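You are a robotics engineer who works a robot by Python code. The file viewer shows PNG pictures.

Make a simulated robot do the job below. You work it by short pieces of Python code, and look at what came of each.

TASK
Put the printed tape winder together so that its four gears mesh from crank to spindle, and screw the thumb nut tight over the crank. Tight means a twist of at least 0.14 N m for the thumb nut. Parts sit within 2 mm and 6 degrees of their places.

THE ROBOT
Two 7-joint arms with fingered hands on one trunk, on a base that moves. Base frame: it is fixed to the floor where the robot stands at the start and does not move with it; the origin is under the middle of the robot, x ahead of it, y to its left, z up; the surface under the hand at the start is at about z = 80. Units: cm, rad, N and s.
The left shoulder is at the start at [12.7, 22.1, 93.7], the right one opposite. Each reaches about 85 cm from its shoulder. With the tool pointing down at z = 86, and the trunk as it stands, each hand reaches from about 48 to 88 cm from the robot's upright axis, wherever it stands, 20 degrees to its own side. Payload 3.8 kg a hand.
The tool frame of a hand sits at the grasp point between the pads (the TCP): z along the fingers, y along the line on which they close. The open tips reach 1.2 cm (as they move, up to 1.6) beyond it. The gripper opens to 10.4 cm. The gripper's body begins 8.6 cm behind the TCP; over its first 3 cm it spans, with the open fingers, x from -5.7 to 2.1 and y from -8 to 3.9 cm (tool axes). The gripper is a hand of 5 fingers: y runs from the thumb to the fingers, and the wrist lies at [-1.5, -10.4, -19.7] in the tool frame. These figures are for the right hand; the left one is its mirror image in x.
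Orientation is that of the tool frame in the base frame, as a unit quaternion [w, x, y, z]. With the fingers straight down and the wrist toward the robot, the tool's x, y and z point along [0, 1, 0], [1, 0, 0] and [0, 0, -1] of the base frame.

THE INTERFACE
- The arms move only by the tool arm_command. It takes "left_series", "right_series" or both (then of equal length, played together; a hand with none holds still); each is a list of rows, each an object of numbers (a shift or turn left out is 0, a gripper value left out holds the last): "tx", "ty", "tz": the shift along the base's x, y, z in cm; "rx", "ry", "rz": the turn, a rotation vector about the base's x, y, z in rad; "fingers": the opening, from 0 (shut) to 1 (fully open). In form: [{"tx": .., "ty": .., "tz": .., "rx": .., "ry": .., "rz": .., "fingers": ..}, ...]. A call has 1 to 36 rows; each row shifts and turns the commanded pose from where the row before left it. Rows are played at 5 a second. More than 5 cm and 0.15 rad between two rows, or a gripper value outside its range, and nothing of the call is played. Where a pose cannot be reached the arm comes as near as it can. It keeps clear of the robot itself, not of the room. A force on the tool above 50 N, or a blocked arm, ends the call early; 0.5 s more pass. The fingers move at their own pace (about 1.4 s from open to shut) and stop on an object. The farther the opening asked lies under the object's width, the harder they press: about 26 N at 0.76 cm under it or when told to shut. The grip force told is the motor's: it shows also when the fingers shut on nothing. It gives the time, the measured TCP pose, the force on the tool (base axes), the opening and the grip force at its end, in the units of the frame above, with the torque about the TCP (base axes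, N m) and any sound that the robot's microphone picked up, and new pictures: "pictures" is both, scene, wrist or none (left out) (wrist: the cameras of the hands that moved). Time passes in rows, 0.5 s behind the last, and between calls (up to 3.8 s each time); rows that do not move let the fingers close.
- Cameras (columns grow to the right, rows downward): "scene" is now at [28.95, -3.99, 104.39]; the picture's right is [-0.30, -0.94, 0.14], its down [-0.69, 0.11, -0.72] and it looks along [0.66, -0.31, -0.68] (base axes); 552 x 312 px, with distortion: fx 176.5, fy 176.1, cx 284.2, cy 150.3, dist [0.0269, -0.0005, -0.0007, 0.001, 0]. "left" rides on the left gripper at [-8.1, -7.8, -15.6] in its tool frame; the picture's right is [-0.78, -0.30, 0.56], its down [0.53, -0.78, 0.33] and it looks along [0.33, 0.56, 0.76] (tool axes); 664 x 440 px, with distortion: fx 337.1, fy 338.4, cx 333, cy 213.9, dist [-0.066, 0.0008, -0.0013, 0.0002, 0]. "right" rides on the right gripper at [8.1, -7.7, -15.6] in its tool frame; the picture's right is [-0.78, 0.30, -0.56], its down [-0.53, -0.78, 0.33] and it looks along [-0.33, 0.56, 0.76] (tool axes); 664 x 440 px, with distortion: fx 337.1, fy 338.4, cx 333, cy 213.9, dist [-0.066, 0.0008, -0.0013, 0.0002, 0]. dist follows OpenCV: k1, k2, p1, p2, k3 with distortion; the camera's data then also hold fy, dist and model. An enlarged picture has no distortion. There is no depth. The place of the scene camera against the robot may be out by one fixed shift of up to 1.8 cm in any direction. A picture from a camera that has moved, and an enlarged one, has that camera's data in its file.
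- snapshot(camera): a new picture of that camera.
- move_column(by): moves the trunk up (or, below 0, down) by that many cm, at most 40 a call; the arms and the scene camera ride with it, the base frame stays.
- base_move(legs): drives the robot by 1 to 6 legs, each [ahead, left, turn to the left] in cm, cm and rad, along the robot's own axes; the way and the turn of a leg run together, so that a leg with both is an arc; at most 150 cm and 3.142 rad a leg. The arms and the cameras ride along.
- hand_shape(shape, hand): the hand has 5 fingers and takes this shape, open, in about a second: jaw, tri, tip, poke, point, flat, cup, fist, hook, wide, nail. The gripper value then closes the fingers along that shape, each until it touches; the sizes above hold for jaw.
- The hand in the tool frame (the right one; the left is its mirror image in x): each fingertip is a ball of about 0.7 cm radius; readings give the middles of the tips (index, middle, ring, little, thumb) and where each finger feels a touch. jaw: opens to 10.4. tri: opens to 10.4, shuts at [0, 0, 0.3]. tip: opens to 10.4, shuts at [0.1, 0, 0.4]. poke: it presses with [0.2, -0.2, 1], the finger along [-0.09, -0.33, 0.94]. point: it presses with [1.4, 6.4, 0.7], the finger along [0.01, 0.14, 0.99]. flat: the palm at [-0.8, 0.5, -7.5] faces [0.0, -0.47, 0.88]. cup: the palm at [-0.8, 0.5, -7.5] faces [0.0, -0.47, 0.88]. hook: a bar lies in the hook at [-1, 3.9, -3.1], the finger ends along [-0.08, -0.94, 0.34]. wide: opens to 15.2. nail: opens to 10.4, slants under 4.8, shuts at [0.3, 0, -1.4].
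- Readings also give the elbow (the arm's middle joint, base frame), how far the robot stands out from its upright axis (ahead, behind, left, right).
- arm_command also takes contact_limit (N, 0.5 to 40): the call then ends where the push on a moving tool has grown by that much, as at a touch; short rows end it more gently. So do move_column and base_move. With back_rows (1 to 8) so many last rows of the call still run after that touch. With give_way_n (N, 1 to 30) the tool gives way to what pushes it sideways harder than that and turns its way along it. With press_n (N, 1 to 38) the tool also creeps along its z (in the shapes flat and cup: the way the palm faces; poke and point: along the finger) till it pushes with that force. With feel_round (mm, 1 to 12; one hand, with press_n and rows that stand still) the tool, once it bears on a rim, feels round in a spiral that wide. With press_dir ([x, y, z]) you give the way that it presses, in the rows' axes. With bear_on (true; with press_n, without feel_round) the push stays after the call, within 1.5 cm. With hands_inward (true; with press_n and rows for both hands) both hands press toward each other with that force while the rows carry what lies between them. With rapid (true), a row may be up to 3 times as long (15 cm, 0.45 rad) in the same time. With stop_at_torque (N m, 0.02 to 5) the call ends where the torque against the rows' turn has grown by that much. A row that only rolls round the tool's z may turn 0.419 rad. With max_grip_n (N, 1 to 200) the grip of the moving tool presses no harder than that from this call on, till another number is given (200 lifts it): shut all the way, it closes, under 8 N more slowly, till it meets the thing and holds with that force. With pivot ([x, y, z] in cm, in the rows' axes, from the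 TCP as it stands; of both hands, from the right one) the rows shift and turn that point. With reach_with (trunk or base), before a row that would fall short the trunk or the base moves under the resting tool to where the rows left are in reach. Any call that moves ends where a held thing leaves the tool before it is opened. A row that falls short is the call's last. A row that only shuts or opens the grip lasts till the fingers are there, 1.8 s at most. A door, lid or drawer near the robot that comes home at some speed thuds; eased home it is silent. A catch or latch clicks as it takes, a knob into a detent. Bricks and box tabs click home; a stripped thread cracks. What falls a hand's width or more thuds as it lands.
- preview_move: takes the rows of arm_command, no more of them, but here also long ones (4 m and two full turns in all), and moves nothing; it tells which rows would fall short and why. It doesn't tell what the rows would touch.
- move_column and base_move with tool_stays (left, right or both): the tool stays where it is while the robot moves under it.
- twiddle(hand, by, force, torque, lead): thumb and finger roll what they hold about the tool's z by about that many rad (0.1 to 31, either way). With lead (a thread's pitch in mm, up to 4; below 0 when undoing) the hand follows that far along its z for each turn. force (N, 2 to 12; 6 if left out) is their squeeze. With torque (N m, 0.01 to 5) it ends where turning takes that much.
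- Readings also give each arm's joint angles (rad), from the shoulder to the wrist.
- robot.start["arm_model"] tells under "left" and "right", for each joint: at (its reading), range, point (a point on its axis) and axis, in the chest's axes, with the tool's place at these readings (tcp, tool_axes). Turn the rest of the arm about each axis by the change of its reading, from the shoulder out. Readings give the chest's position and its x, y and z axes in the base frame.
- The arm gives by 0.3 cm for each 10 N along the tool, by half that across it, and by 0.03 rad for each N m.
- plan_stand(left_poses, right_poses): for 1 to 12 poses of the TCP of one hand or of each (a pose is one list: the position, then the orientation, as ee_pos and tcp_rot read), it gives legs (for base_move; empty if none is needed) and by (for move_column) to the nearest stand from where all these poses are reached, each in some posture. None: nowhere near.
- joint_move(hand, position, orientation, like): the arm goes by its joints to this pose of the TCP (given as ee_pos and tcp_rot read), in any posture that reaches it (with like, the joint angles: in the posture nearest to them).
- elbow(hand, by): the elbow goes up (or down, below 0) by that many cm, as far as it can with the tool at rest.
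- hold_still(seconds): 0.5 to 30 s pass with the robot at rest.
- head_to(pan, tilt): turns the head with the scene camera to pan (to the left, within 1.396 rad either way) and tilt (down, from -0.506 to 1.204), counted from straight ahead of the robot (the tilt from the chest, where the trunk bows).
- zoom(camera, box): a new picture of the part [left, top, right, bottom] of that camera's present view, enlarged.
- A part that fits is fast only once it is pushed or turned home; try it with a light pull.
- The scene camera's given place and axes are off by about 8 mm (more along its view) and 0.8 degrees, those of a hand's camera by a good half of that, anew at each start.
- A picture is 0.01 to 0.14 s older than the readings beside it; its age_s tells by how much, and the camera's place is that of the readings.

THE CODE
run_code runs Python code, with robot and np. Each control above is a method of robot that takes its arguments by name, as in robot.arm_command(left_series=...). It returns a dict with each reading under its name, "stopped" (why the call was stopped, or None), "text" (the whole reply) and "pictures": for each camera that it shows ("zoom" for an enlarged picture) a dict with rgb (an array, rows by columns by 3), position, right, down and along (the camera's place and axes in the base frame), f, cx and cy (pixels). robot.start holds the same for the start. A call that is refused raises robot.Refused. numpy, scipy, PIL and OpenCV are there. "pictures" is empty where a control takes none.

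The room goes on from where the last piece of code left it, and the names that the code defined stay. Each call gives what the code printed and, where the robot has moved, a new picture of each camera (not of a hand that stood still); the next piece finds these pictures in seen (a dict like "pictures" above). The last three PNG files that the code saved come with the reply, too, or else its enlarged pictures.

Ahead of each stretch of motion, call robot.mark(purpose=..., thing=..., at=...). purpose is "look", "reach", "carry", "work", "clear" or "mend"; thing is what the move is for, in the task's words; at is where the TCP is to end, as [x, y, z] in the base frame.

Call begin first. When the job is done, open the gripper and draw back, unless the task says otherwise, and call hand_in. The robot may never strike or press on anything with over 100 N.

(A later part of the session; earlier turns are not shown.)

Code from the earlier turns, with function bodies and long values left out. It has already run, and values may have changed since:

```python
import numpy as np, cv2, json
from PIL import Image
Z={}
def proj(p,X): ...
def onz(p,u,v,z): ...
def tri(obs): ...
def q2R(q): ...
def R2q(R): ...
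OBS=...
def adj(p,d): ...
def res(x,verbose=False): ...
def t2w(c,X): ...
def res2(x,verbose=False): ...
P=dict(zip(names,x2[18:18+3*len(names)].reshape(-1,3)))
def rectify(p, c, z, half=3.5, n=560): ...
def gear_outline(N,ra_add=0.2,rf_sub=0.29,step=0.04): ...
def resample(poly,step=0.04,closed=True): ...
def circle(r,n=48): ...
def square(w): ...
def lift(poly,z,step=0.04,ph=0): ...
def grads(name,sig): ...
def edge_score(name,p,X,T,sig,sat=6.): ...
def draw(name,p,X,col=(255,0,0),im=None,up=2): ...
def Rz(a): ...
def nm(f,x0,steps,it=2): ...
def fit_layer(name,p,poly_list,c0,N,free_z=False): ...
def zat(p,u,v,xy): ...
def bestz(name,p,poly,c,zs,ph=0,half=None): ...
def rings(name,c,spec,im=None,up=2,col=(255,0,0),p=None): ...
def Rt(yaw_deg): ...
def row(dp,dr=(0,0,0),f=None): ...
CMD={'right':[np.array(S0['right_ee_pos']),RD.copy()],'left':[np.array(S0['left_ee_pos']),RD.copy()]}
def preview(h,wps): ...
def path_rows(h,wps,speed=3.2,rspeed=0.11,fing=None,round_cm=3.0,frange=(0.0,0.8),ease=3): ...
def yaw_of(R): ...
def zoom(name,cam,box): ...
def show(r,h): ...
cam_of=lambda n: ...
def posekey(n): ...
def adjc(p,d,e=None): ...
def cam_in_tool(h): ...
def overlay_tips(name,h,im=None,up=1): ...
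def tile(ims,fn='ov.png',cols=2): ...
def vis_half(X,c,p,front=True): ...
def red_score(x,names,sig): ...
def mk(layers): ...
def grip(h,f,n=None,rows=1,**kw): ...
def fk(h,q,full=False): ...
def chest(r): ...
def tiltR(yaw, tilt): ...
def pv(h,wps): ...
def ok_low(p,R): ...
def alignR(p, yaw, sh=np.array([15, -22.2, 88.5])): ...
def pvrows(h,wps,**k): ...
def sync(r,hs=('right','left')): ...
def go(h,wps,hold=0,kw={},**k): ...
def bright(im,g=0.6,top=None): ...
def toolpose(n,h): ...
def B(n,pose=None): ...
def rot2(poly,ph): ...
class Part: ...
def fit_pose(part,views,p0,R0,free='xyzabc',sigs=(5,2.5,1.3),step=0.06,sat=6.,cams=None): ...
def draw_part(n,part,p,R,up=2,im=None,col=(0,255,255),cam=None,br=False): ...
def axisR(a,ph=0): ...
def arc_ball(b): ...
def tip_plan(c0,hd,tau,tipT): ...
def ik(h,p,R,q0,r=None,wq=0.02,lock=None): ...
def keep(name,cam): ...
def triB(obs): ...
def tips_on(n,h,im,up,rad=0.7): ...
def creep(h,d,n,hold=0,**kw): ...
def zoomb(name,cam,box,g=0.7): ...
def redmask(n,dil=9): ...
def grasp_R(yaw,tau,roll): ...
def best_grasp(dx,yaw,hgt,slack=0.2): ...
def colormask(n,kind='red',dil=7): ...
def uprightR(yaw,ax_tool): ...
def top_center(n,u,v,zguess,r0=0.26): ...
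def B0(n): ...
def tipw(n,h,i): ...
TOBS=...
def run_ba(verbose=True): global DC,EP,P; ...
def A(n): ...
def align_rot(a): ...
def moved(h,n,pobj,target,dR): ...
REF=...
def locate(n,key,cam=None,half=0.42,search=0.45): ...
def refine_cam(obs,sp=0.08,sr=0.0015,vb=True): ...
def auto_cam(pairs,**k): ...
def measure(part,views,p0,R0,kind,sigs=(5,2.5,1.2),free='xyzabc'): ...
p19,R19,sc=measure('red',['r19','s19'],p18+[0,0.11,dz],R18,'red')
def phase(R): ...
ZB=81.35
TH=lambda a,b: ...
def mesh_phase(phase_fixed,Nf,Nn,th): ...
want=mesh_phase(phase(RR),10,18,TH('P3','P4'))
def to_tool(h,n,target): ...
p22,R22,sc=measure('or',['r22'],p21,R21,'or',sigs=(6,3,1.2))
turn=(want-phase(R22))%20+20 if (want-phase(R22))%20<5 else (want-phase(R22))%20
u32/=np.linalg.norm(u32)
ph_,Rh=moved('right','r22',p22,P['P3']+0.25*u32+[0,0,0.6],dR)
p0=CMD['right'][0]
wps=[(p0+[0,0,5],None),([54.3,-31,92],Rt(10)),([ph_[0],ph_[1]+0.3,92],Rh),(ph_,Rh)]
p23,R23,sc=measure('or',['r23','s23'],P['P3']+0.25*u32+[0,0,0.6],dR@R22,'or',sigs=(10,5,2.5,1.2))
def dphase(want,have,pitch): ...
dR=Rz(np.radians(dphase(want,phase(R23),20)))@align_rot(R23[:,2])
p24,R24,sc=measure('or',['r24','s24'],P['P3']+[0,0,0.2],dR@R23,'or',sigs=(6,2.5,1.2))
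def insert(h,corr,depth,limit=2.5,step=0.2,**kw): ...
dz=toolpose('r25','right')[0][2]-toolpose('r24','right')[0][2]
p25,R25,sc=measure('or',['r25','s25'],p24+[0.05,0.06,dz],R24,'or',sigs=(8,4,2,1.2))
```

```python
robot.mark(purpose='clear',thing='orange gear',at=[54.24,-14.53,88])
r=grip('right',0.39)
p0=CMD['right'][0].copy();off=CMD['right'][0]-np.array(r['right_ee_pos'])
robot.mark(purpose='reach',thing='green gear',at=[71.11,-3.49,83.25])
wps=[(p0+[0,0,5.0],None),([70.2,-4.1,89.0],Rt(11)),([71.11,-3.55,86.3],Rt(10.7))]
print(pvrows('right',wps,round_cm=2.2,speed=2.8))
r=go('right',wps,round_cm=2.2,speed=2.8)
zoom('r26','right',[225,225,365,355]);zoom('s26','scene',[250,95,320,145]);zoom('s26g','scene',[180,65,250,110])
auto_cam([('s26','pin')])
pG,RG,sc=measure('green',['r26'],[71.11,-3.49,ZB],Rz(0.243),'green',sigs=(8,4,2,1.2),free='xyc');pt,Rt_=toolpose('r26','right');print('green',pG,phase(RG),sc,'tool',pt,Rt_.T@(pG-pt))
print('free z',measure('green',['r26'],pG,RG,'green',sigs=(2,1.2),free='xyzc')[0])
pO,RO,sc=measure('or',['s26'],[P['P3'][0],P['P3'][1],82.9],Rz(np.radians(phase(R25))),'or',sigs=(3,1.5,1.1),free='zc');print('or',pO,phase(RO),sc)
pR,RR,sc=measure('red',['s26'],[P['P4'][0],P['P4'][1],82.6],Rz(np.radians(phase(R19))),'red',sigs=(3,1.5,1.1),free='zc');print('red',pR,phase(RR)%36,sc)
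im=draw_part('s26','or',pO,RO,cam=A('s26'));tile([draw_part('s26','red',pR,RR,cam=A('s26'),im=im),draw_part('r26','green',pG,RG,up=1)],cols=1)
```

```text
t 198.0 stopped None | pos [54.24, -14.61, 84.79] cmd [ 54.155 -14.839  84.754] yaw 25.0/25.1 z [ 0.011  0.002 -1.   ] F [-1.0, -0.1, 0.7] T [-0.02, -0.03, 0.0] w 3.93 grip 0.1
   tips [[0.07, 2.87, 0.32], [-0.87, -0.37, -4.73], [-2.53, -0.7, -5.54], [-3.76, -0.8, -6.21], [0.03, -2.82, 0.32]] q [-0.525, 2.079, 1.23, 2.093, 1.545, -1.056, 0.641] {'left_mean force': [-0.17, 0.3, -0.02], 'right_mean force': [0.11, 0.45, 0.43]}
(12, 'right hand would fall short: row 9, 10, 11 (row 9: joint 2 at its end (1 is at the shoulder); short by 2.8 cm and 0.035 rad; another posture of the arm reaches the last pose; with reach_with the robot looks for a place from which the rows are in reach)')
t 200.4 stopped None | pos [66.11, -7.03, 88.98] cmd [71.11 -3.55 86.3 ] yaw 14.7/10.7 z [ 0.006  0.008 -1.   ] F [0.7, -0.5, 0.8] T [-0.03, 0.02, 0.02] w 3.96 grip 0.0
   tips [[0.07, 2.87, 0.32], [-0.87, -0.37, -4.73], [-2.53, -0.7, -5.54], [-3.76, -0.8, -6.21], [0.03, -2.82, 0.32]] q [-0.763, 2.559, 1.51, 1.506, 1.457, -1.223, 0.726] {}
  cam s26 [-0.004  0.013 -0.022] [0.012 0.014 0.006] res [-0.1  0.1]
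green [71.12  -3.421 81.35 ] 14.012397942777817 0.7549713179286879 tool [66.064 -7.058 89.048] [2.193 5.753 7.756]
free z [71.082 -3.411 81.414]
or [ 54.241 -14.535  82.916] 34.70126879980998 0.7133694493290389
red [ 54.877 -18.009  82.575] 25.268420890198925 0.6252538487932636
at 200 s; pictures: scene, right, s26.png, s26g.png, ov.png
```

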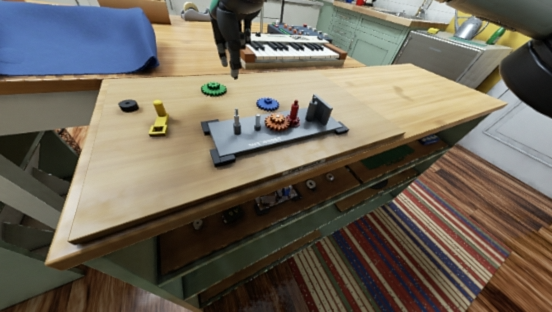

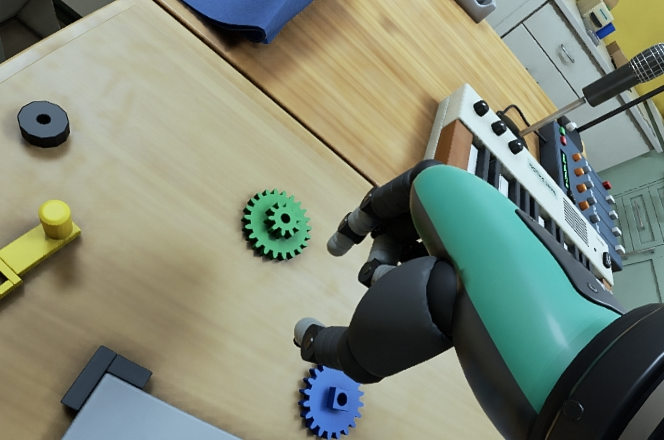

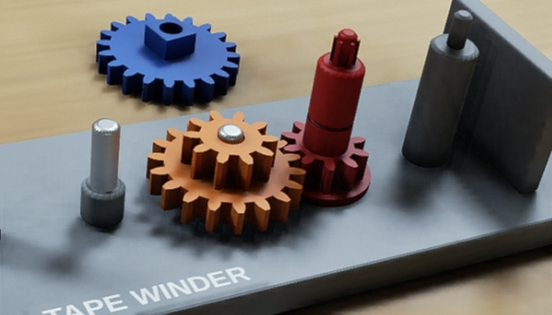

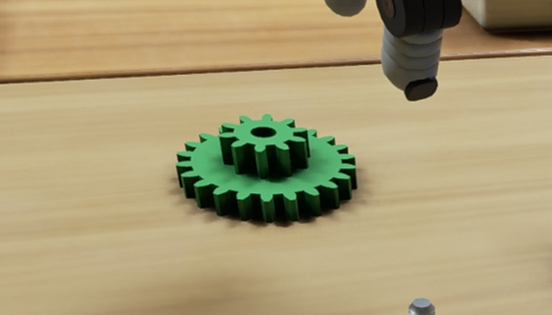

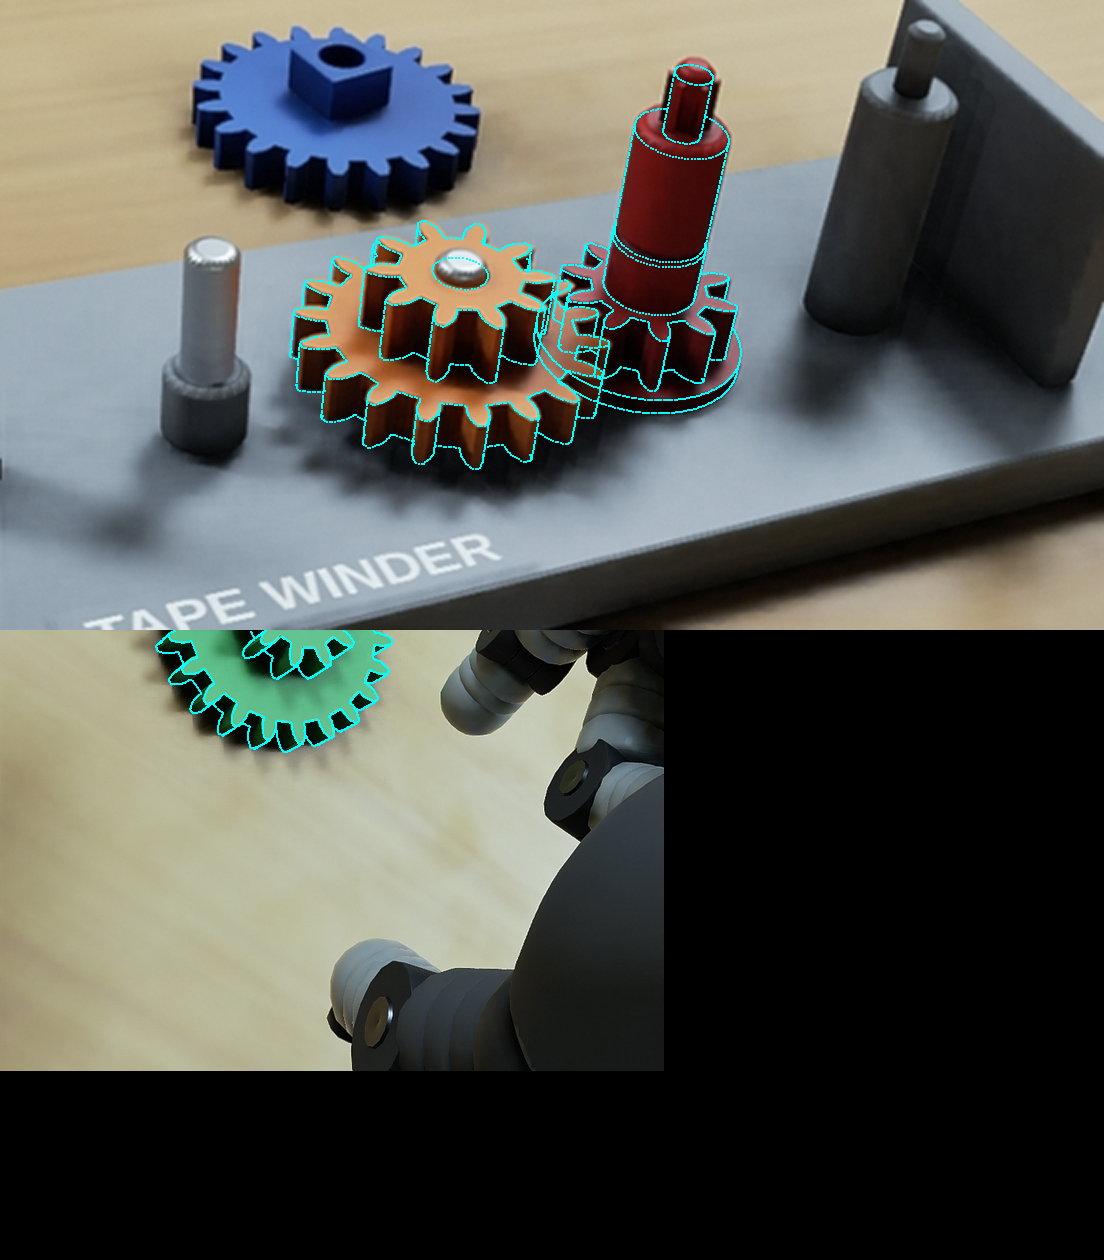

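```python
print(r['text'])
qn=np.array(r['right_joint angles'])
for nm_,pt_,Rr in (('now',np.array(r['right_ee_pos']),q2R(r['right_tcp_rot'])),('green',np.array([71.11,-3.49,83.2]),Rt(10.7)),('green-25',np.array([71.11,-3.49,83.2]),Rt(-25.3)),('P2',np.array([53.5,-10.6,88.5]),Rt(20)),('blue',np.array([63.7,-15.2,82.5]),Rt(15)),('P1',np.array([52.8,-6.9,90]),Rt(15))):
    print(nm_)
    for q3 in (0.6,0.9,1.2,1.5,1.8,2.1):
        q,e,el=ik('right',pt_,Rr,qn,lock=(2,q3));print('  ',np.round(q,2),round(e,2),np.round(el))
```

```text
clock: 200.4
left_ee_pos: [52.93, 9.03, 103.41]
left_tcp_rot: [0.0, 0.707, 0.707, 0.001]
left_wrist_force: [-0.3, -0.3, 0.2]
left_ft_torque: [0.0, 0.02, 0.01]
left_gripper_width: 10.4
left_grip_force: 0.0
left_shape: jaw
left_fingertips: [[-0.54, 5.75, 0.3], [1.06, 5.83, 0.42], [2.8, 6.0, 0.01], [4.24, 5.64, -1.92], [-0.03, -5.83, 0.19]]
left_joint angles: [2.257, 0.52, -0.946, 1.714, 1.26, -2.014, 1.014]
left_elbow: [35.99, 34.57, 101.55]
right_ee_pos: [66.11, -7.03, 88.98]
right_tcp_rot: [0.0, 0.611, 0.792, 0.005]
right_wrist_force: [0.7, -0.5, 0.8]
right_ft_torque: [-0.03, 0.02, 0.02]
right_gripper_width: 3.96
right_grip_force: 0.0
right_shape: tip
right_fingertips: [[0.07, 2.87, 0.32], [-0.87, -0.37, -4.73], [-2.53, -0.7, -5.54], [-3.76, -0.8, -6.21], [0.03, -2.82, 0.32]]
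right_joint angles: [-0.763, 2.559, 1.51, 1.506, 1.457, -1.223, 0.726]
right_elbow: [34.88, -35.84, 102.58]
right hand out of reach, approached as far as the arm can: row 9 (row 9: joint 2 at its end (1 is at the shoulder); short by 2.7 cm and 0.035 rad)
right joints allow a turn about the tool's z of: [0.0, -0.698]
trunk travel left (down, up): [-5.0, 40.7]
robot x, y, heading: [-1.83, -0.29, 0.001]
stands out: [73.2, 33.6, 42.3, 42.5]
chest position: [6.95, -0.19, 94.89]
chest axes: [[0.9069, 0.0, -0.4214], [0.0, 1.0, -0.0001], [0.4214, 0.0001, 0.9069]]
head pan, tilt: [-0.339, 0.351]
now
   [-0.3   2.57  0.88  1.66  1.81 -0.74  0.74] 3.05 [ 29. -36. 111.]
   [-0.41  2.57  1.03  1.61  1.73 -0.88  0.75] 1.85 [ 31. -36. 109.]
   [-0.56  2.57  1.23  1.54  1.62 -1.04  0.75] 0.73 [ 33. -36. 107.]
   [-0.76  2.57  1.5   1.5   1.46 -1.21  0.73] 0.06 [ 35. -36. 103.]
   [-0.98  2.57  1.79  1.52  1.28 -1.36  0.7 ] 0.32 [ 36. -36.  98.]
   [-1.15  2.57  2.02  1.57  1.14 -1.45  0.66] 1.26 [ 36. -36.  94.]
green
   [-0.57  2.57  1.03  1.61  1.49 -0.7   0.96] 5.74 [ 33. -36. 106.]
   [-0.67  2.57  1.16  1.57  1.43 -0.81  0.93] 4.88 [ 34. -36. 104.]
   [-0.79  2.57  1.33  1.53  1.35 -0.93  0.9 ] 4.18 [ 35. -36. 101.]
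   [-0.93  2.57  1.52  1.51  1.25 -1.05  0.86] 3.82 [ 36. -36.  98.]
   [-1.08  2.57  1.72  1.52  1.14 -1.15  0.81] 3.95 [ 37. -36.  95.]
   [-1.15  2.57  1.83  1.53  1.1  -1.2   0.78] 4.24 [ 37. -36.  94.]
green-25
   [-0.62  2.57  1.12  1.67  1.27 -1.03  1.61] 8.46 [ 34. -36. 105.]
   [-0.71  2.57  1.24  1.64  1.22 -1.13  1.58] 7.81 [ 35. -36. 103.]
   [-0.82  2.57  1.38  1.62  1.15 -1.22  1.55] 7.34 [ 35. -36. 101.]
   [-0.94  2.57  1.53  1.61  1.07 -1.31  1.5 ] 7.11 [ 36. -36.  98.]
   [-1.06  2.57  1.69  1.61  0.98 -1.39  1.46] 7.2 [ 37. -36.  96.]
   [-1.15  2.57  1.81  1.62  0.92 -1.44  1.41] 7.48 [ 37. -36.  94.]
P2
   [ 0.13  2.57  0.6   2.05  2.04 -0.68  0.69] 0.01 [ 20. -37. 117.]
   [-0.12  2.36  0.9   2.05  1.77 -0.93  0.81] 0.0 [ 24. -41. 111.]
   [-0.38  2.26  1.2   2.05  1.62 -1.11  0.83] 0.0 [ 26. -43. 107.]
   [-0.65  2.22  1.5   2.05  1.51 -1.26  0.83] 0.0 [ 28. -44. 102.]
   [-0.93  2.23  1.8   2.05  1.4  -1.41  0.82] 0.0 [ 30. -44.  98.]
   [-1.15  2.29  2.06  2.04  1.31 -1.55  0.78] 0.14 [ 32. -43.  94.]
blue
   [-0.21  2.57  0.61  1.75  1.89 -0.63  0.65] 0.08 [ 28. -37. 112.]
   [-0.41  2.4   0.9   1.74  1.65 -0.84  0.71] 0.0 [ 29. -40. 107.]
   [-0.64  2.31  1.2   1.74  1.49 -1.    0.71] 0.0 [ 30. -42. 103.]
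   [-0.88  2.27  1.5   1.74  1.37 -1.15  0.69] 0.0 [ 31. -43.  98.]
   [-1.12  2.29  1.8   1.74  1.24 -1.28  0.65] 0.0 [ 32. -42.  94.]
   [-1.15  2.31  1.87  1.72  1.24 -1.34  0.62] 0.75 [ 32. -42.  94.]
P1
   [ 0.09  2.57  0.73  2.05  1.94 -0.77  0.91] 1.1 [ 21. -37. 117.]
   [-0.05  2.52  0.9   2.02  1.83 -0.93  0.98] 0.0 [ 24. -37. 115.]
   [-0.33  2.4   1.2   2.02  1.64 -1.14  1.02] 0.0 [ 27. -40. 109.]
   [-0.6   2.35  1.5   2.02  1.5  -1.33  1.02] 0.0 [ 30. -41. 105.]
   [-0.88  2.37  1.8   2.02  1.37 -1.5   0.99] 0.0 [ 33. -41. 100.]
   [-1.15  2.45  2.1   2.02  1.22 -1.69  0.94] 0.01 [ 35. -39.  94.]
at 200 s; pictures: none, as the robot has not moved
```

```python
sync(r)
for yaw in (10.7,-25.3):
    print(yaw,pv('left',[([71.1,-3.5,88],yaw),([71.1,-3.5,83.2],yaw),([53.5,-10.6,90],yaw),([53.5,-10.6,85.6],yaw)]).split('\n')[0])
ql=np.array(r['left_joint angles'])
for nm_,pt_ in (('green',[71.1,-3.5,83.2]),('P2',[53.5,-10.6,85.6]),('blue',[63.7,-15.2,82.5]),('P1hi',[52.8,-6.9,91]),('P1',[52.8,-6.9,86]),('crank',[57,5.5,83]),('nut',[63.9,11.6,82])):
    for yaw in (15,-25,-60):
        q,e,el=ik('left',np.array(pt_),Rt(yaw),ql);print(nm_,yaw,np.round(q,2),round(e,2),np.round(el))
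```

```text
10.7 left hand would fall short: row 1, 2, 3, 4 (row 1: the arm would meet the other arm; short by 1.2 cm and 0.0 rad; another posture of the arm reaches the last pose; with reach_with the robot looks for a place from which the rows are in reach)
-25.3 every row is in reach
green 15 [ 2.05  0.02 -1.31  0.98  0.87 -1.56  1.14] 0.0 [40. 20. 95.]
green -25 [ 1.96  0.17 -1.17  1.09  1.08 -1.3   0.42] 0.0 [40. 24. 93.]
green -60 [ 1.93  0.08 -0.97  0.79  1.34 -1.34 -0.43] 0.0 [40. 22. 93.]
P2 15 [ 2.07  0.02 -1.29  1.56  0.96 -1.94  1.59] 0.0 [40. 20. 96.]
P2 -25 [ 1.98  0.22 -1.2   1.72  1.05 -1.58  0.96] 0.0 [40. 26. 94.]
P2 -60 [ 1.87  0.26 -1.07  1.64  1.29 -1.42  0.24] 0.0 [39. 27. 91.]
blue 15 [ 2.08 -0.24 -1.36  0.93  0.87 -1.65  1.34] 0.0 [38. 12. 96.]
blue -25 [ 1.99 -0.02 -1.26  1.17  1.   -1.36  0.71] 0.0 [40. 18. 94.]
blue -60 [ 1.91 -0.03 -1.09  1.02  1.27 -1.28 -0.09] 0.0 [40. 18. 92.]
P1hi 15 [ 2.16  0.11 -1.22  1.62  1.06 -2.01  1.55] 0.0 [39. 22. 99.]
P1hi -25 [ 2.05  0.29 -1.1   1.76  1.15 -1.67  0.91] 0.0 [39. 28. 96.]
P1hi -60 [ 1.92  0.31 -0.96  1.66  1.38 -1.53  0.22] 0.0 [39. 29. 93.]
P1 15 [ 2.05  0.13 -1.26  1.7   0.98 -1.98  1.6 ] 0.0 [40. 23. 96.]
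P1 -25 [ 1.96  0.33 -1.17  1.83  1.08 -1.6   0.95] 0.0 [39. 29. 93.]
P1 -60 [ 1.84  0.37 -1.02  1.74  1.33 -1.45  0.23] 0.0 [39. 30. 90.]
crank 15 [ 1.93  0.52 -1.22  1.89  0.93 -1.86  1.42] 0.0 [37. 34. 92.]
crank -25 [ 1.83  0.69 -1.09  1.93  1.13 -1.47  0.7 ] 0.0 [35. 39. 90.]
crank -60 [ 1.69  0.65 -0.91  1.76  1.43 -1.43 -0.06] 0.0 [35. 38. 87.]
nut 15 [ 1.91  0.61 -1.21  1.71  0.9  -1.68  1.2 ] 0.0 [36. 36. 92.]
nut -25 [ 1.8   0.73 -1.06  1.69  1.17 -1.37  0.44] 0.0 [34. 40. 90.]
nut -60 [ 1.7   0.63 -0.86  1.46  1.46 -1.44 -0.35] 0.0 [35. 37. 88.]
at 200 s; pictures: scene
```

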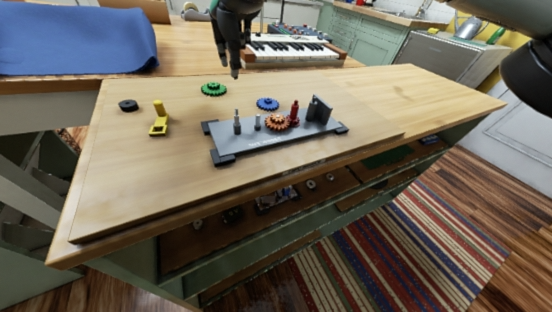

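```python
robot.mark(purpose='reach',thing='green gear',at=[71.11,-3.49,83.25])
r=robot.hand_shape(shape='tip',hand='left');show(r,'left')
rr,pr_,Rr_=path_rows('right',[([65.5,-13,95],Rt(10)),([60,-46,98],Rt(0))],speed=4,round_cm=4)
rl,pl_,Rl_=path_rows('left',[([70,-2.7,91],Rt(-24)),([71.11,-3.49,86.6],Rt(-25.3))],speed=3.2,round_cm=3,fing=0.39,frange=(0.3,1))
rl=[row([0,0,0])]*3+rl;n=max(len(rr),len(rl));rr+=[row([0,0,0])]*(n-len(rr));rl+=[row([0,0,0])]*(n-len(rl))
t=robot.preview_move(left_series=rl,right_series=rr)['text'];print(n,t.split('\n')[0])
if t.startswith('every row'):
    r=robot.arm_command(left_series=rl,right_series=rr,max_grip_n=3);CMD['right']=[pr_,Rr_];CMD['left']=[pl_,Rl_];show(r,'right');show(r,'left')
    zoom('l27','left',[300,215,440,355]);zoom('s27g','scene',[180,50,250,110]);zoom('l27t','left',[290,205,390,275])
    print(cam_in_tool('left')[0])
```

```text
t 201.3 stopped None | pos [52.93, 9.02, 103.37] cmd [ 52.93   9.03 103.41] yaw -0.0/-0.0 z [ 0.001  0.001 -1.   ] F [-0.4, 0.1, 0.6] T [-0.01, 0.0, 0.03] w 9.9 grip 0.0
   tips [[-0.01, 5.77, 0.26], [0.9, -0.37, -4.24], [2.52, -0.78, -5.11], [3.72, -0.87, -5.83], [-0.03, -5.83, 0.19]] q [2.257, 0.522, -0.946, 1.714, 1.26, -2.014, 1.014] {}
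14 every row is in reach
t 205.2 stopped None | pos [60.0, -45.86, 98.12] cmd [ 60. -46.  98.] yaw -0.2/0.0 z [-0.003  0.    -1.   ] F [-0.4, -0.3, 0.4] T [-0.01, 0.01, 0.01] w 3.96 grip 0.1
   tips [[0.07, 2.87, 0.32], [-0.87, -0.37, -4.73], [-2.53, -0.7, -5.54], [-3.76, -0.8, -6.21], [0.03, -2.82, 0.32]] q [-0.616, 1.93, 1.602, 1.335, 1.546, -1.485, 0.124] {}
t 205.2 stopped None | pos [71.16, -3.4, 86.6] cmd [71.11 -3.49 86.6 ] yaw -25.2/-25.3 z [-0.003 -0.002 -1.   ] F [-1.1, 0.5, 0.7] T [-0.03, -0.03, -0.02] w 4.15 grip 0.1
   tips [[-0.05, 2.77, 0.41], [0.91, -0.41, -4.67], [2.53, -0.73, -5.44], [3.62, -0.78, -6.2], [-0.02, -2.75, 0.33]] q [2.039, 0.152, -1.211, 1.021, 1.162, -1.309, 0.403] {}
[[ -8.22   -7.75  -15.51 ]
 [ -8.23   -7.75  -15.51 ]
 [ -7.943  -7.798 -15.735]
 [ -8.276  -7.661 -15.556]]
at 205 s; pictures: scene, right, left, l27.png, s27g.png, l27t.png
```

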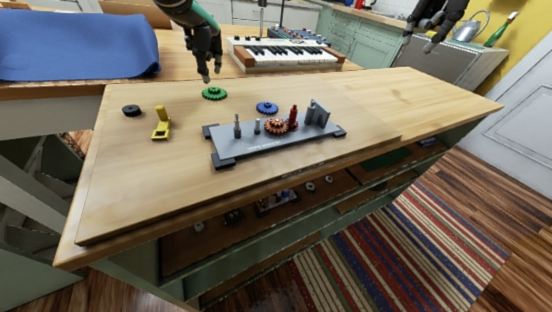

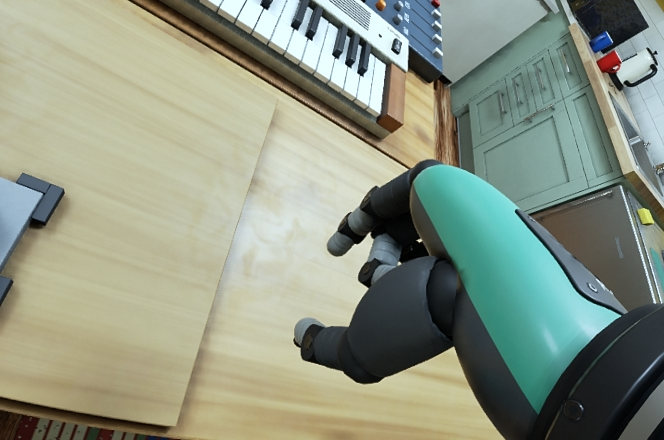

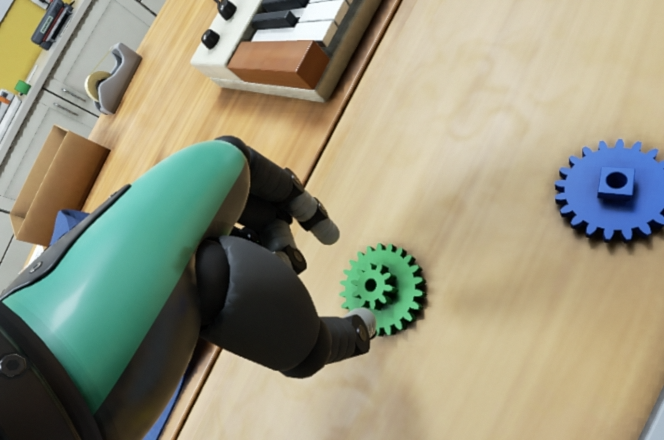

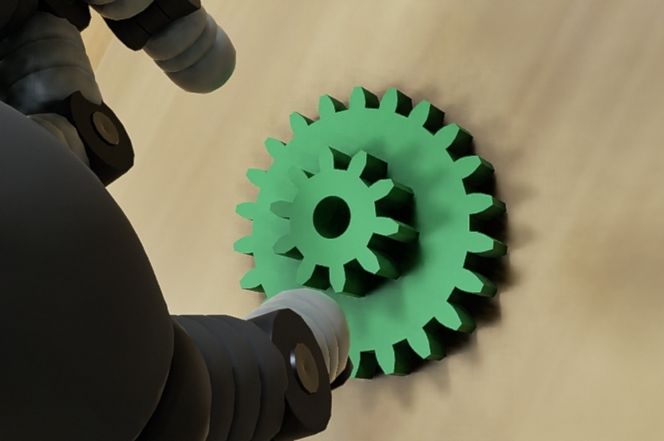

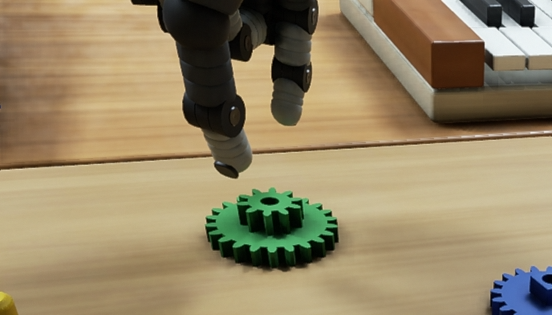

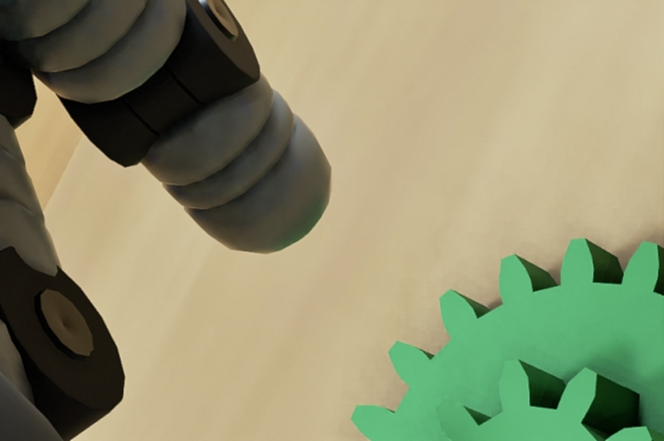

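```python
zoom('l27b','left',[544,130,664,250])
pB0=np.array([P['blue'][0],P['blue'][1],ZB+0.03])
pb_,Rb_,sc=measure('blue',['l27b'],pB0,Rz(0.075),'blue',sigs=(12,6,3,1.5),free='xyzc');print('blue',pb_,phase(Rb_),sc)
pg_,Rg_,sc=measure('green',['l27'],[71.11,-3.49,ZB],Rz(0.243),'green',sigs=(10,5,2.5,1.5),free='xyzc');print('green',pg_,phase(Rg_),sc)
OBS['blue']+=[('l27b',*proj(A('l27b'),pb_+[0,0,1.6])[0])];OBS['green']+=[('l27',*proj(A('l27'),pg_+[0,0,1.8])[0]),('s27g',269.5,200.5)]
print(OBS['blue'][-1],OBS['green'][-2])
TOBS+=[('l27t','left',0,264,186,6),('l27','left',4,304,335,6),('s27g','left',0,287.5,110.5,2.5),('s27g','left',4,234,159,3)]
EPold=dict(EP);run_ba();EP={**EPold,**EP}
for n in ('green','blue','P1','P2','P3','P4','nut','hand'): print(n,P[n])
pg_,Rg_,sc=measure('green',['l27'],P['green']-[0,0,1.8],Rg_,'green',sigs=(3,1.5),free='xyzc');pt,Rt_=toolpose('l27','left');print('green',pg_,phase(Rg_),sc,pt)
tile([tips_on('l27','left',draw_part('l27','green',pg_,Rg_,up=1,cam=A('l27')),1),draw_part('l27b','blue',P['blue']-[0,0,1.6],Rb_,up=1,cam=A('l27b')),tips_on('s27g','left',Z['s27g']['rgb'].copy(),1),tips_on('l27t','left',Z['l27t']['rgb'].copy(),1)])
```

```text
blue [ 63.803 -15.101  81.272] 4.422446589317556 0.6781198487131557
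green [71.176 -3.459 81.344] 14.012081278564965 0.7225863862527747
('l27b', np.float64(369.1824906824595), np.float64(188.3543723212626)) ('l27', np.float64(330.8723623627275), np.float64(216.75854862946952))
cost 49.8835737777648
s [ 0.489 -0.089  0.654] [-0.312 -0.175 -0.399] sd [0.112 0.139 0.112] [0.157 0.123 0.11 ]
r [ 0.269 -0.456 -0.264] [0.154 0.114 0.029] sd [0.056 0.063 0.101] [0.146 0.138 0.119]
l [-0.323  0.133  0.915] [-0.377  0.104  0.453] sd [0.077 0.074 0.109] [0.182 0.196 0.137]
l [ 47.46   0.81 118.84] [-0.017  0.068 -0.003] [ 0.055  0.014 -0.015]
l [ 60.76  -7.6  102.2 ] [-0.033 -0.002  0.029] [-0.015  0.02   0.04 ]
r [ 44.79 -23.04 120.88] [ 0.025 -0.007 -0.044] [-0.045 -0.004 -0.012]
r [ 44.94 -12.88 103.67] [ 0.01  -0.007  0.003] [ 0.004 -0.004 -0.02 ]
r [ 48.89 -12.65 106.63] [0.024 0.011 0.152] [ 0.045 -0.055  0.074]
r [ 75.92 -24.63 106.6 ] [-0.007  0.001 -0.017] [ 0.02   0.018 -0.029]
s [ 26.62  -3.99 104.64] [-0.003  0.006 -0.006] [0.003 0.016 0.009]
s [ 26.85  -3.97 104.09] [-0.023  0.001  0.013] [ 0.006 -0.004 -0.019]
s [ 28.95  -3.99 104.39] [ 0.019 -0.013 -0.013] [ 0.002 -0.008  0.018]
s [ 28.97  -3.99 104.34] [0.001 0.001 0.002] [-0.004 -0.002  0.004]
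s [ 28.97  -3.98 104.34] [0.005 0.004 0.002] [-0.007  0.003 -0.007]
green [71.145 -3.449 83.1  ]
blue [ 63.745 -15.147  82.932]
P1 [52.793 -6.84  87.667]
P2 [ 53.496 -10.545  85.812]
P3 [ 54.25  -14.523  84.884]
P4 [ 54.889 -18.002  84.481]
nut [63.916 11.626 82.565]
hand [60.209  5.734 84.88 ]
green [71.092 -3.482 81.416] 14.121453543939305 0.7225480855716518 [71.193 -3.489 86.588]
at 205 s; pictures: l27b.png, ov.png
```

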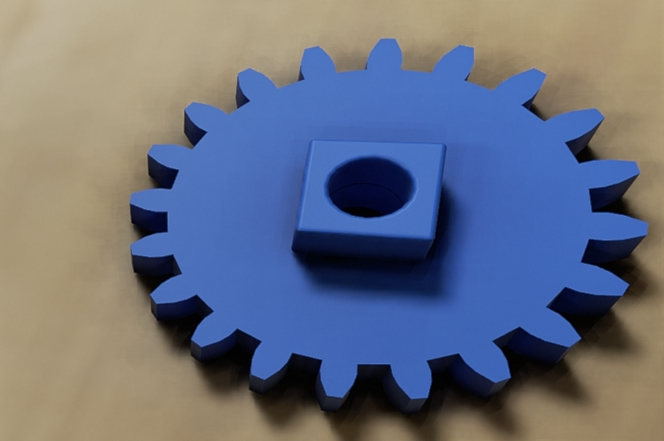

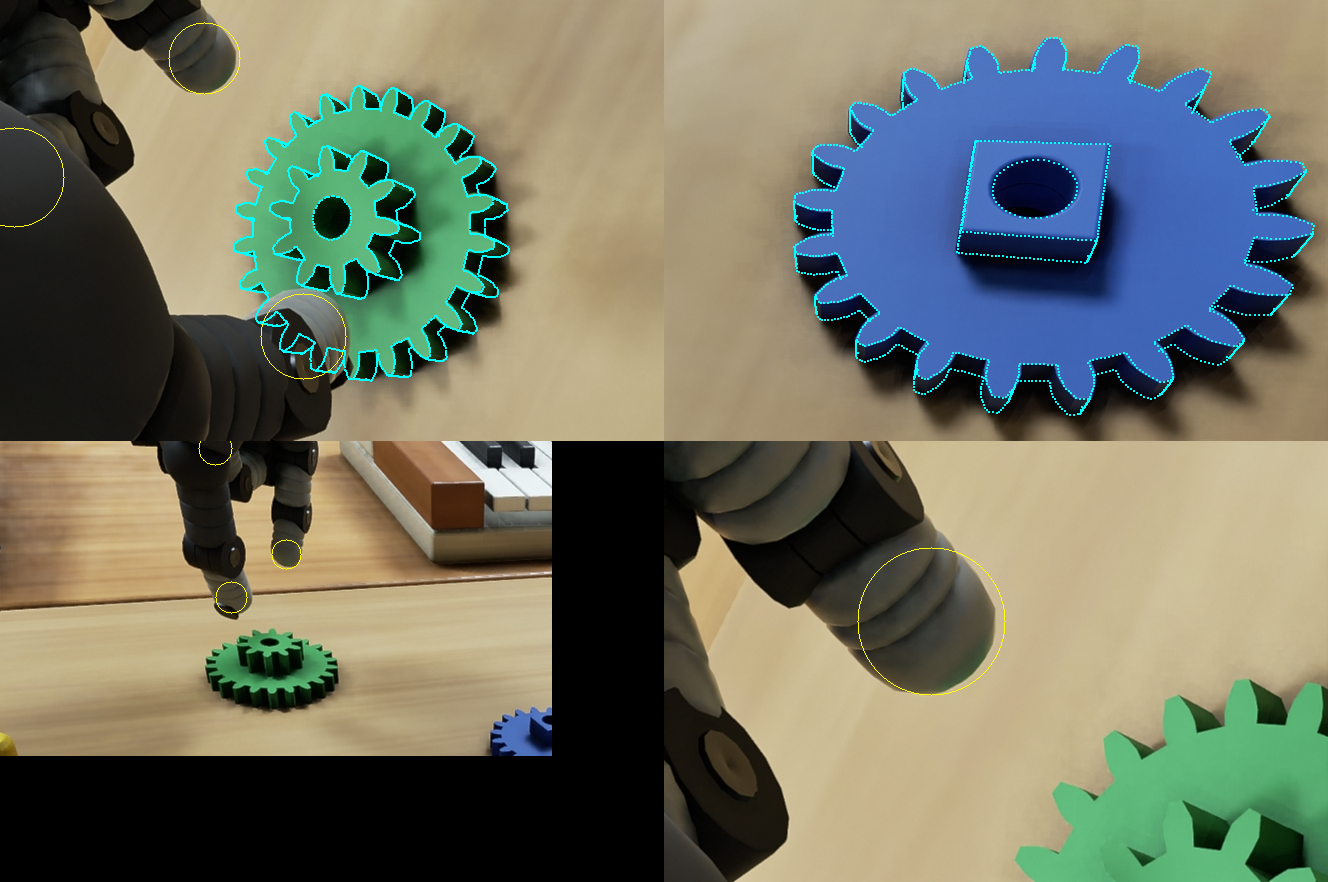

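```python
ZB=81.32
gG=to_tool('left','l27',[71.14+0.04,-3.45-0.02,83.2])
r=go('left',[(gG+[0,0,0.3],Rt(-25.3))],speed=1.2)
r=creep('left',[0,0,-0.3],3,hold=1,contact_limit=2)
zoom('l28','left',[290,205,430,345]);zoom('s28g','scene',[180,60,250,110])
p28,R28,sc=measure('green',['l28','s28g'],[71.14,-3.45,ZB],Rg_,'green',sigs=(6,3,1.5),free='xyzc');pt,Rt_=toolpose('l28','left');print(p28,phase(R28),sc,'in tool',Rt_.T@(p28-pt))
tile([tips_on('l28','left',draw_part('l28','green',p28,R28),2)[:, 200:1100],tips_on('s28g','left',draw_part('s28g','green',p28,R28),2)[:,200:900]])
```

```text
t 206.6 stopped None | pos [71.22, -3.38, 83.35] cmd [71.097 -3.471 83.512] yaw -25.2/-25.3 z [-0.005 -0.003 -1.   ] F [0.0, 0.0, 0.4] T [0.01, -0.01, -0.02] w 4.15 grip 0.1
   tips [[-0.05, 2.77, 0.41], [0.91, -0.41, -4.67], [2.53, -0.73, -5.44], [3.62, -0.78, -6.2], [-0.02, -2.75, 0.33]] q [2.005, 0.185, -1.264, 1.068, 1.162, -1.255, 0.435] {}
t 207.6 stopped None | pos [71.06, -3.44, 83.18] cmd [71.097 -3.471 83.212] yaw -25.2/-25.3 z [-0.004 -0.005 -1.   ] F [-1.0, -0.1, -0.3] T [-0.01, -0.02, 0.0] w 4.14 grip 0.0
   tips [[0.03, 2.67, 0.42], [0.91, -0.41, -4.67], [2.53, -0.73, -5.44], [3.62, -0.78, -6.2], [-0.02, -2.75, 0.33]] q [2.002, 0.187, -1.265, 1.077, 1.159, -1.251, 0.44] {'left_touch': [[0.19, 2.95, 1.19], None, None, None, None]}
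[71.066 -3.481 81.346] 14.073963269434014 0.6819453115682651 in tool [-0.051  0.033  1.849]
at 208 s; pictures: scene, left, l28.png, s28g.png, ov.png
```

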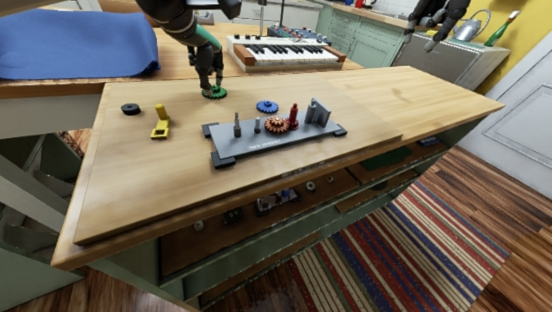

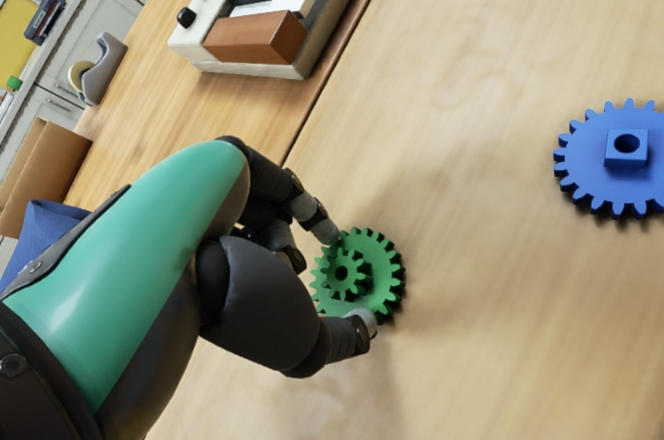

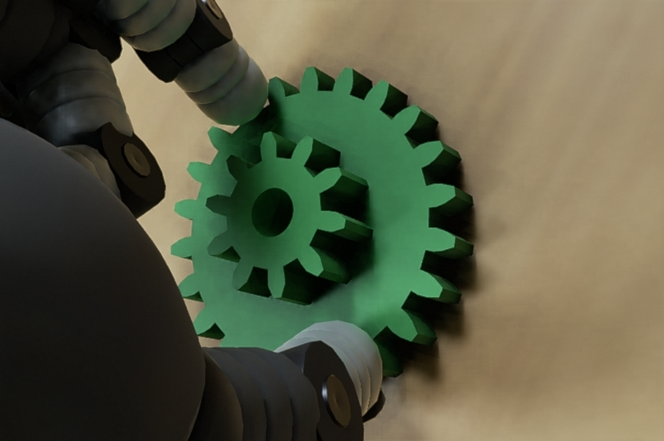

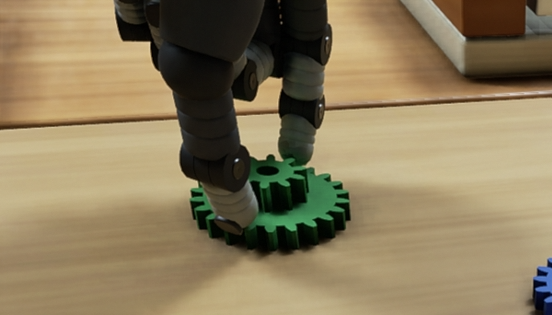

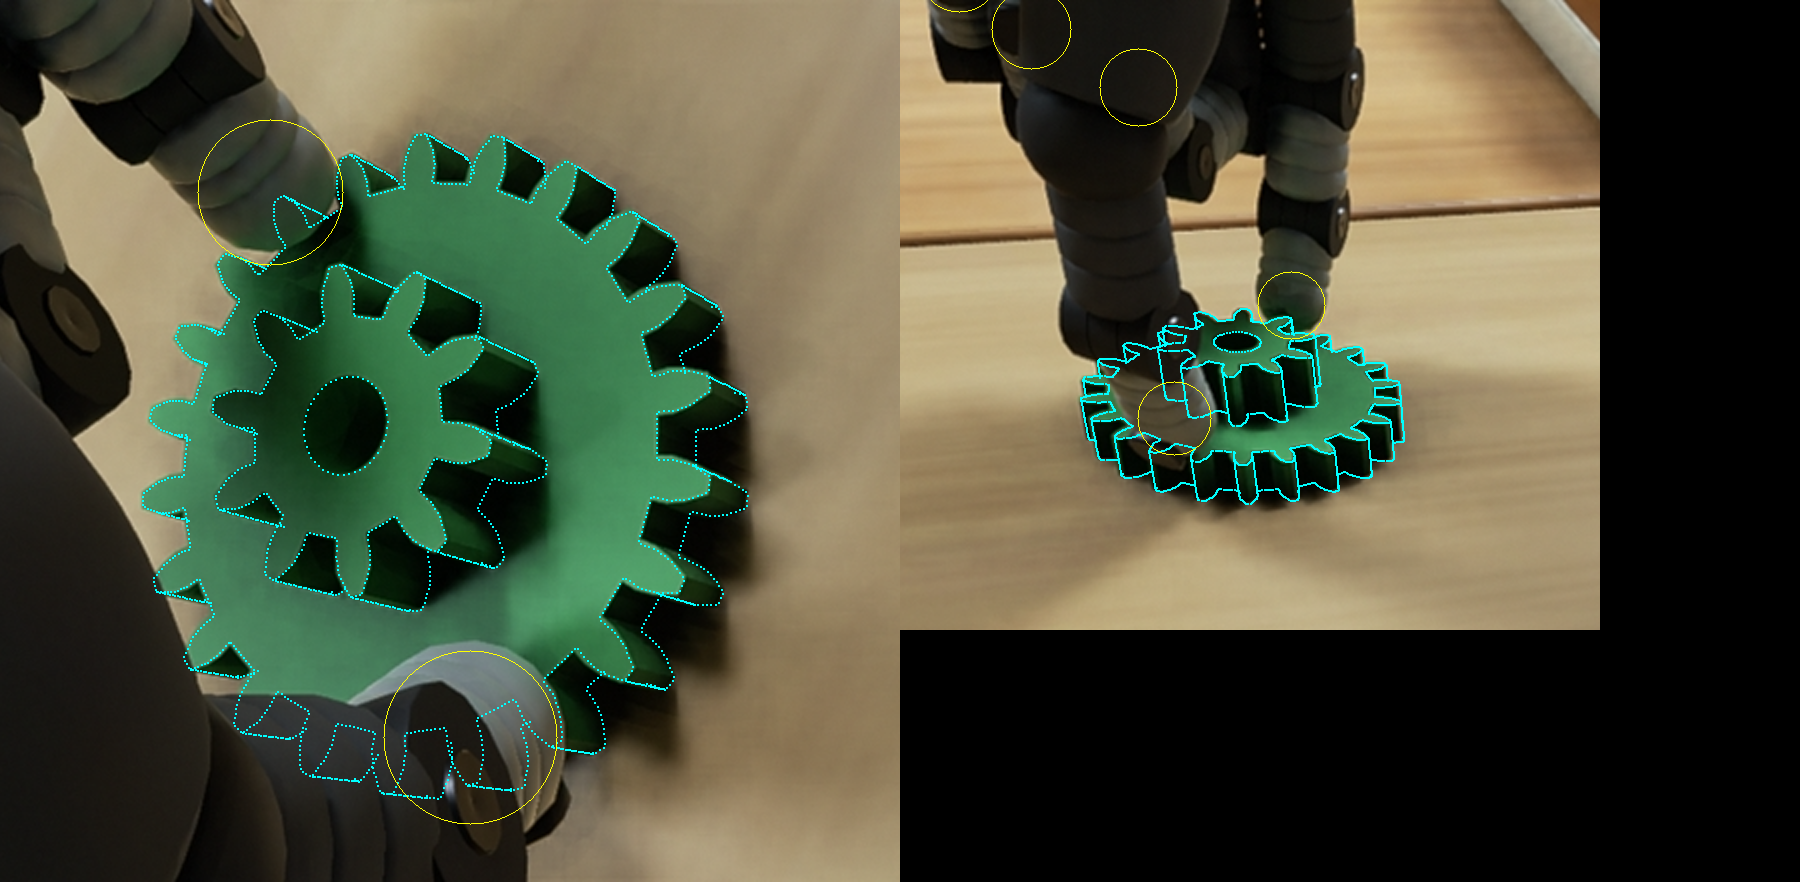

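```python
def close_at(h,d,n=3):
    d=np.array(d,float);CMD[h][0]=CMD[h][0]+d
    r=robot.arm_command(**{h+'_series':[row(d),row([0,0,0],f=0.0),row([0,0,0],f=0.0)]},max_grip_n=n);show(r,h);return r
r=close_at('left',[0.04,-0.02,0.06])
zoom('l29','left',[290,205,430,345]);zoom('s29','scene',[245,95,320,145])
p29,R29,sc=measure('green',['l29'],p28,R28,'green',sigs=(6,3,1.5));pt,Rt_=toolpose('l29','left');print(p29,phase(R29),R29[:,2],sc,'in tool',Rt_.T@(p29-pt))
auto_cam([('s29','pin'),('s29','P2')])
pO,RO,sc=measure('or',['s29'],[P['P3'][0],P['P3'][1],82.87],RO,'or',sigs=(3,1.5,1.1),free='zc');print('or',pO,phase(RO),sc)
wantG=mesh_phase(phase(RO)+np.degrees(0.378-0.204),10,22,TH('P2','P3'));print('green wanted',wantG,'turn',dphase(wantG,phase(R29),360/22))
Image.fromarray(tips_on('l29','left',draw_part('l29','green',p29,R29),2)).save('ov.png')
```

```text
t 208.9 stopped None | pos [71.03, -3.43, 83.23] cmd [71.137 -3.491 83.272] yaw -25.2/-25.3 z [-0.005 -0.003 -1.   ] F [0.3, -0.5, -0.1] T [0.03, 0.0, 0.01] w 3.0 grip 3.0
   tips [[-0.01, 1.89, 0.33], [0.85, -0.41, -5.14], [2.52, -0.7, -5.87], [3.55, -0.81, -6.55], [-0.06, -2.06, 0.2]] q [2.002, 0.187, -1.264, 1.077, 1.161, -1.255, 0.442] {'left_mean force': [-0.13, -0.02, 0.23], 'left_touch': [[0.01, 1.44, 0.35], None, None, None, [-0.09, -1.44, 0.22]], 'right_mean force': [0.14, -0.12, 0.13]}
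[71.035 -3.46  81.388] 14.319706890060164 [-0.001 -0.004  1.   ] 0.7045696720707721 in tool [-0.075 -0.017  1.816]
  cam s29 [-0.012  0.05   0.016] [ 0.003 -0.007  0.017] res [ 0.4 -0.2 -0.5  0.2]
or [ 54.25  -14.523  82.856] 34.51245681276971 0.6934981587926339
green wanted 3.5751740448990468 turn 5.619103518475246
at 209 s; pictures: scene, left, l29.png, s29.png, ov.png
```

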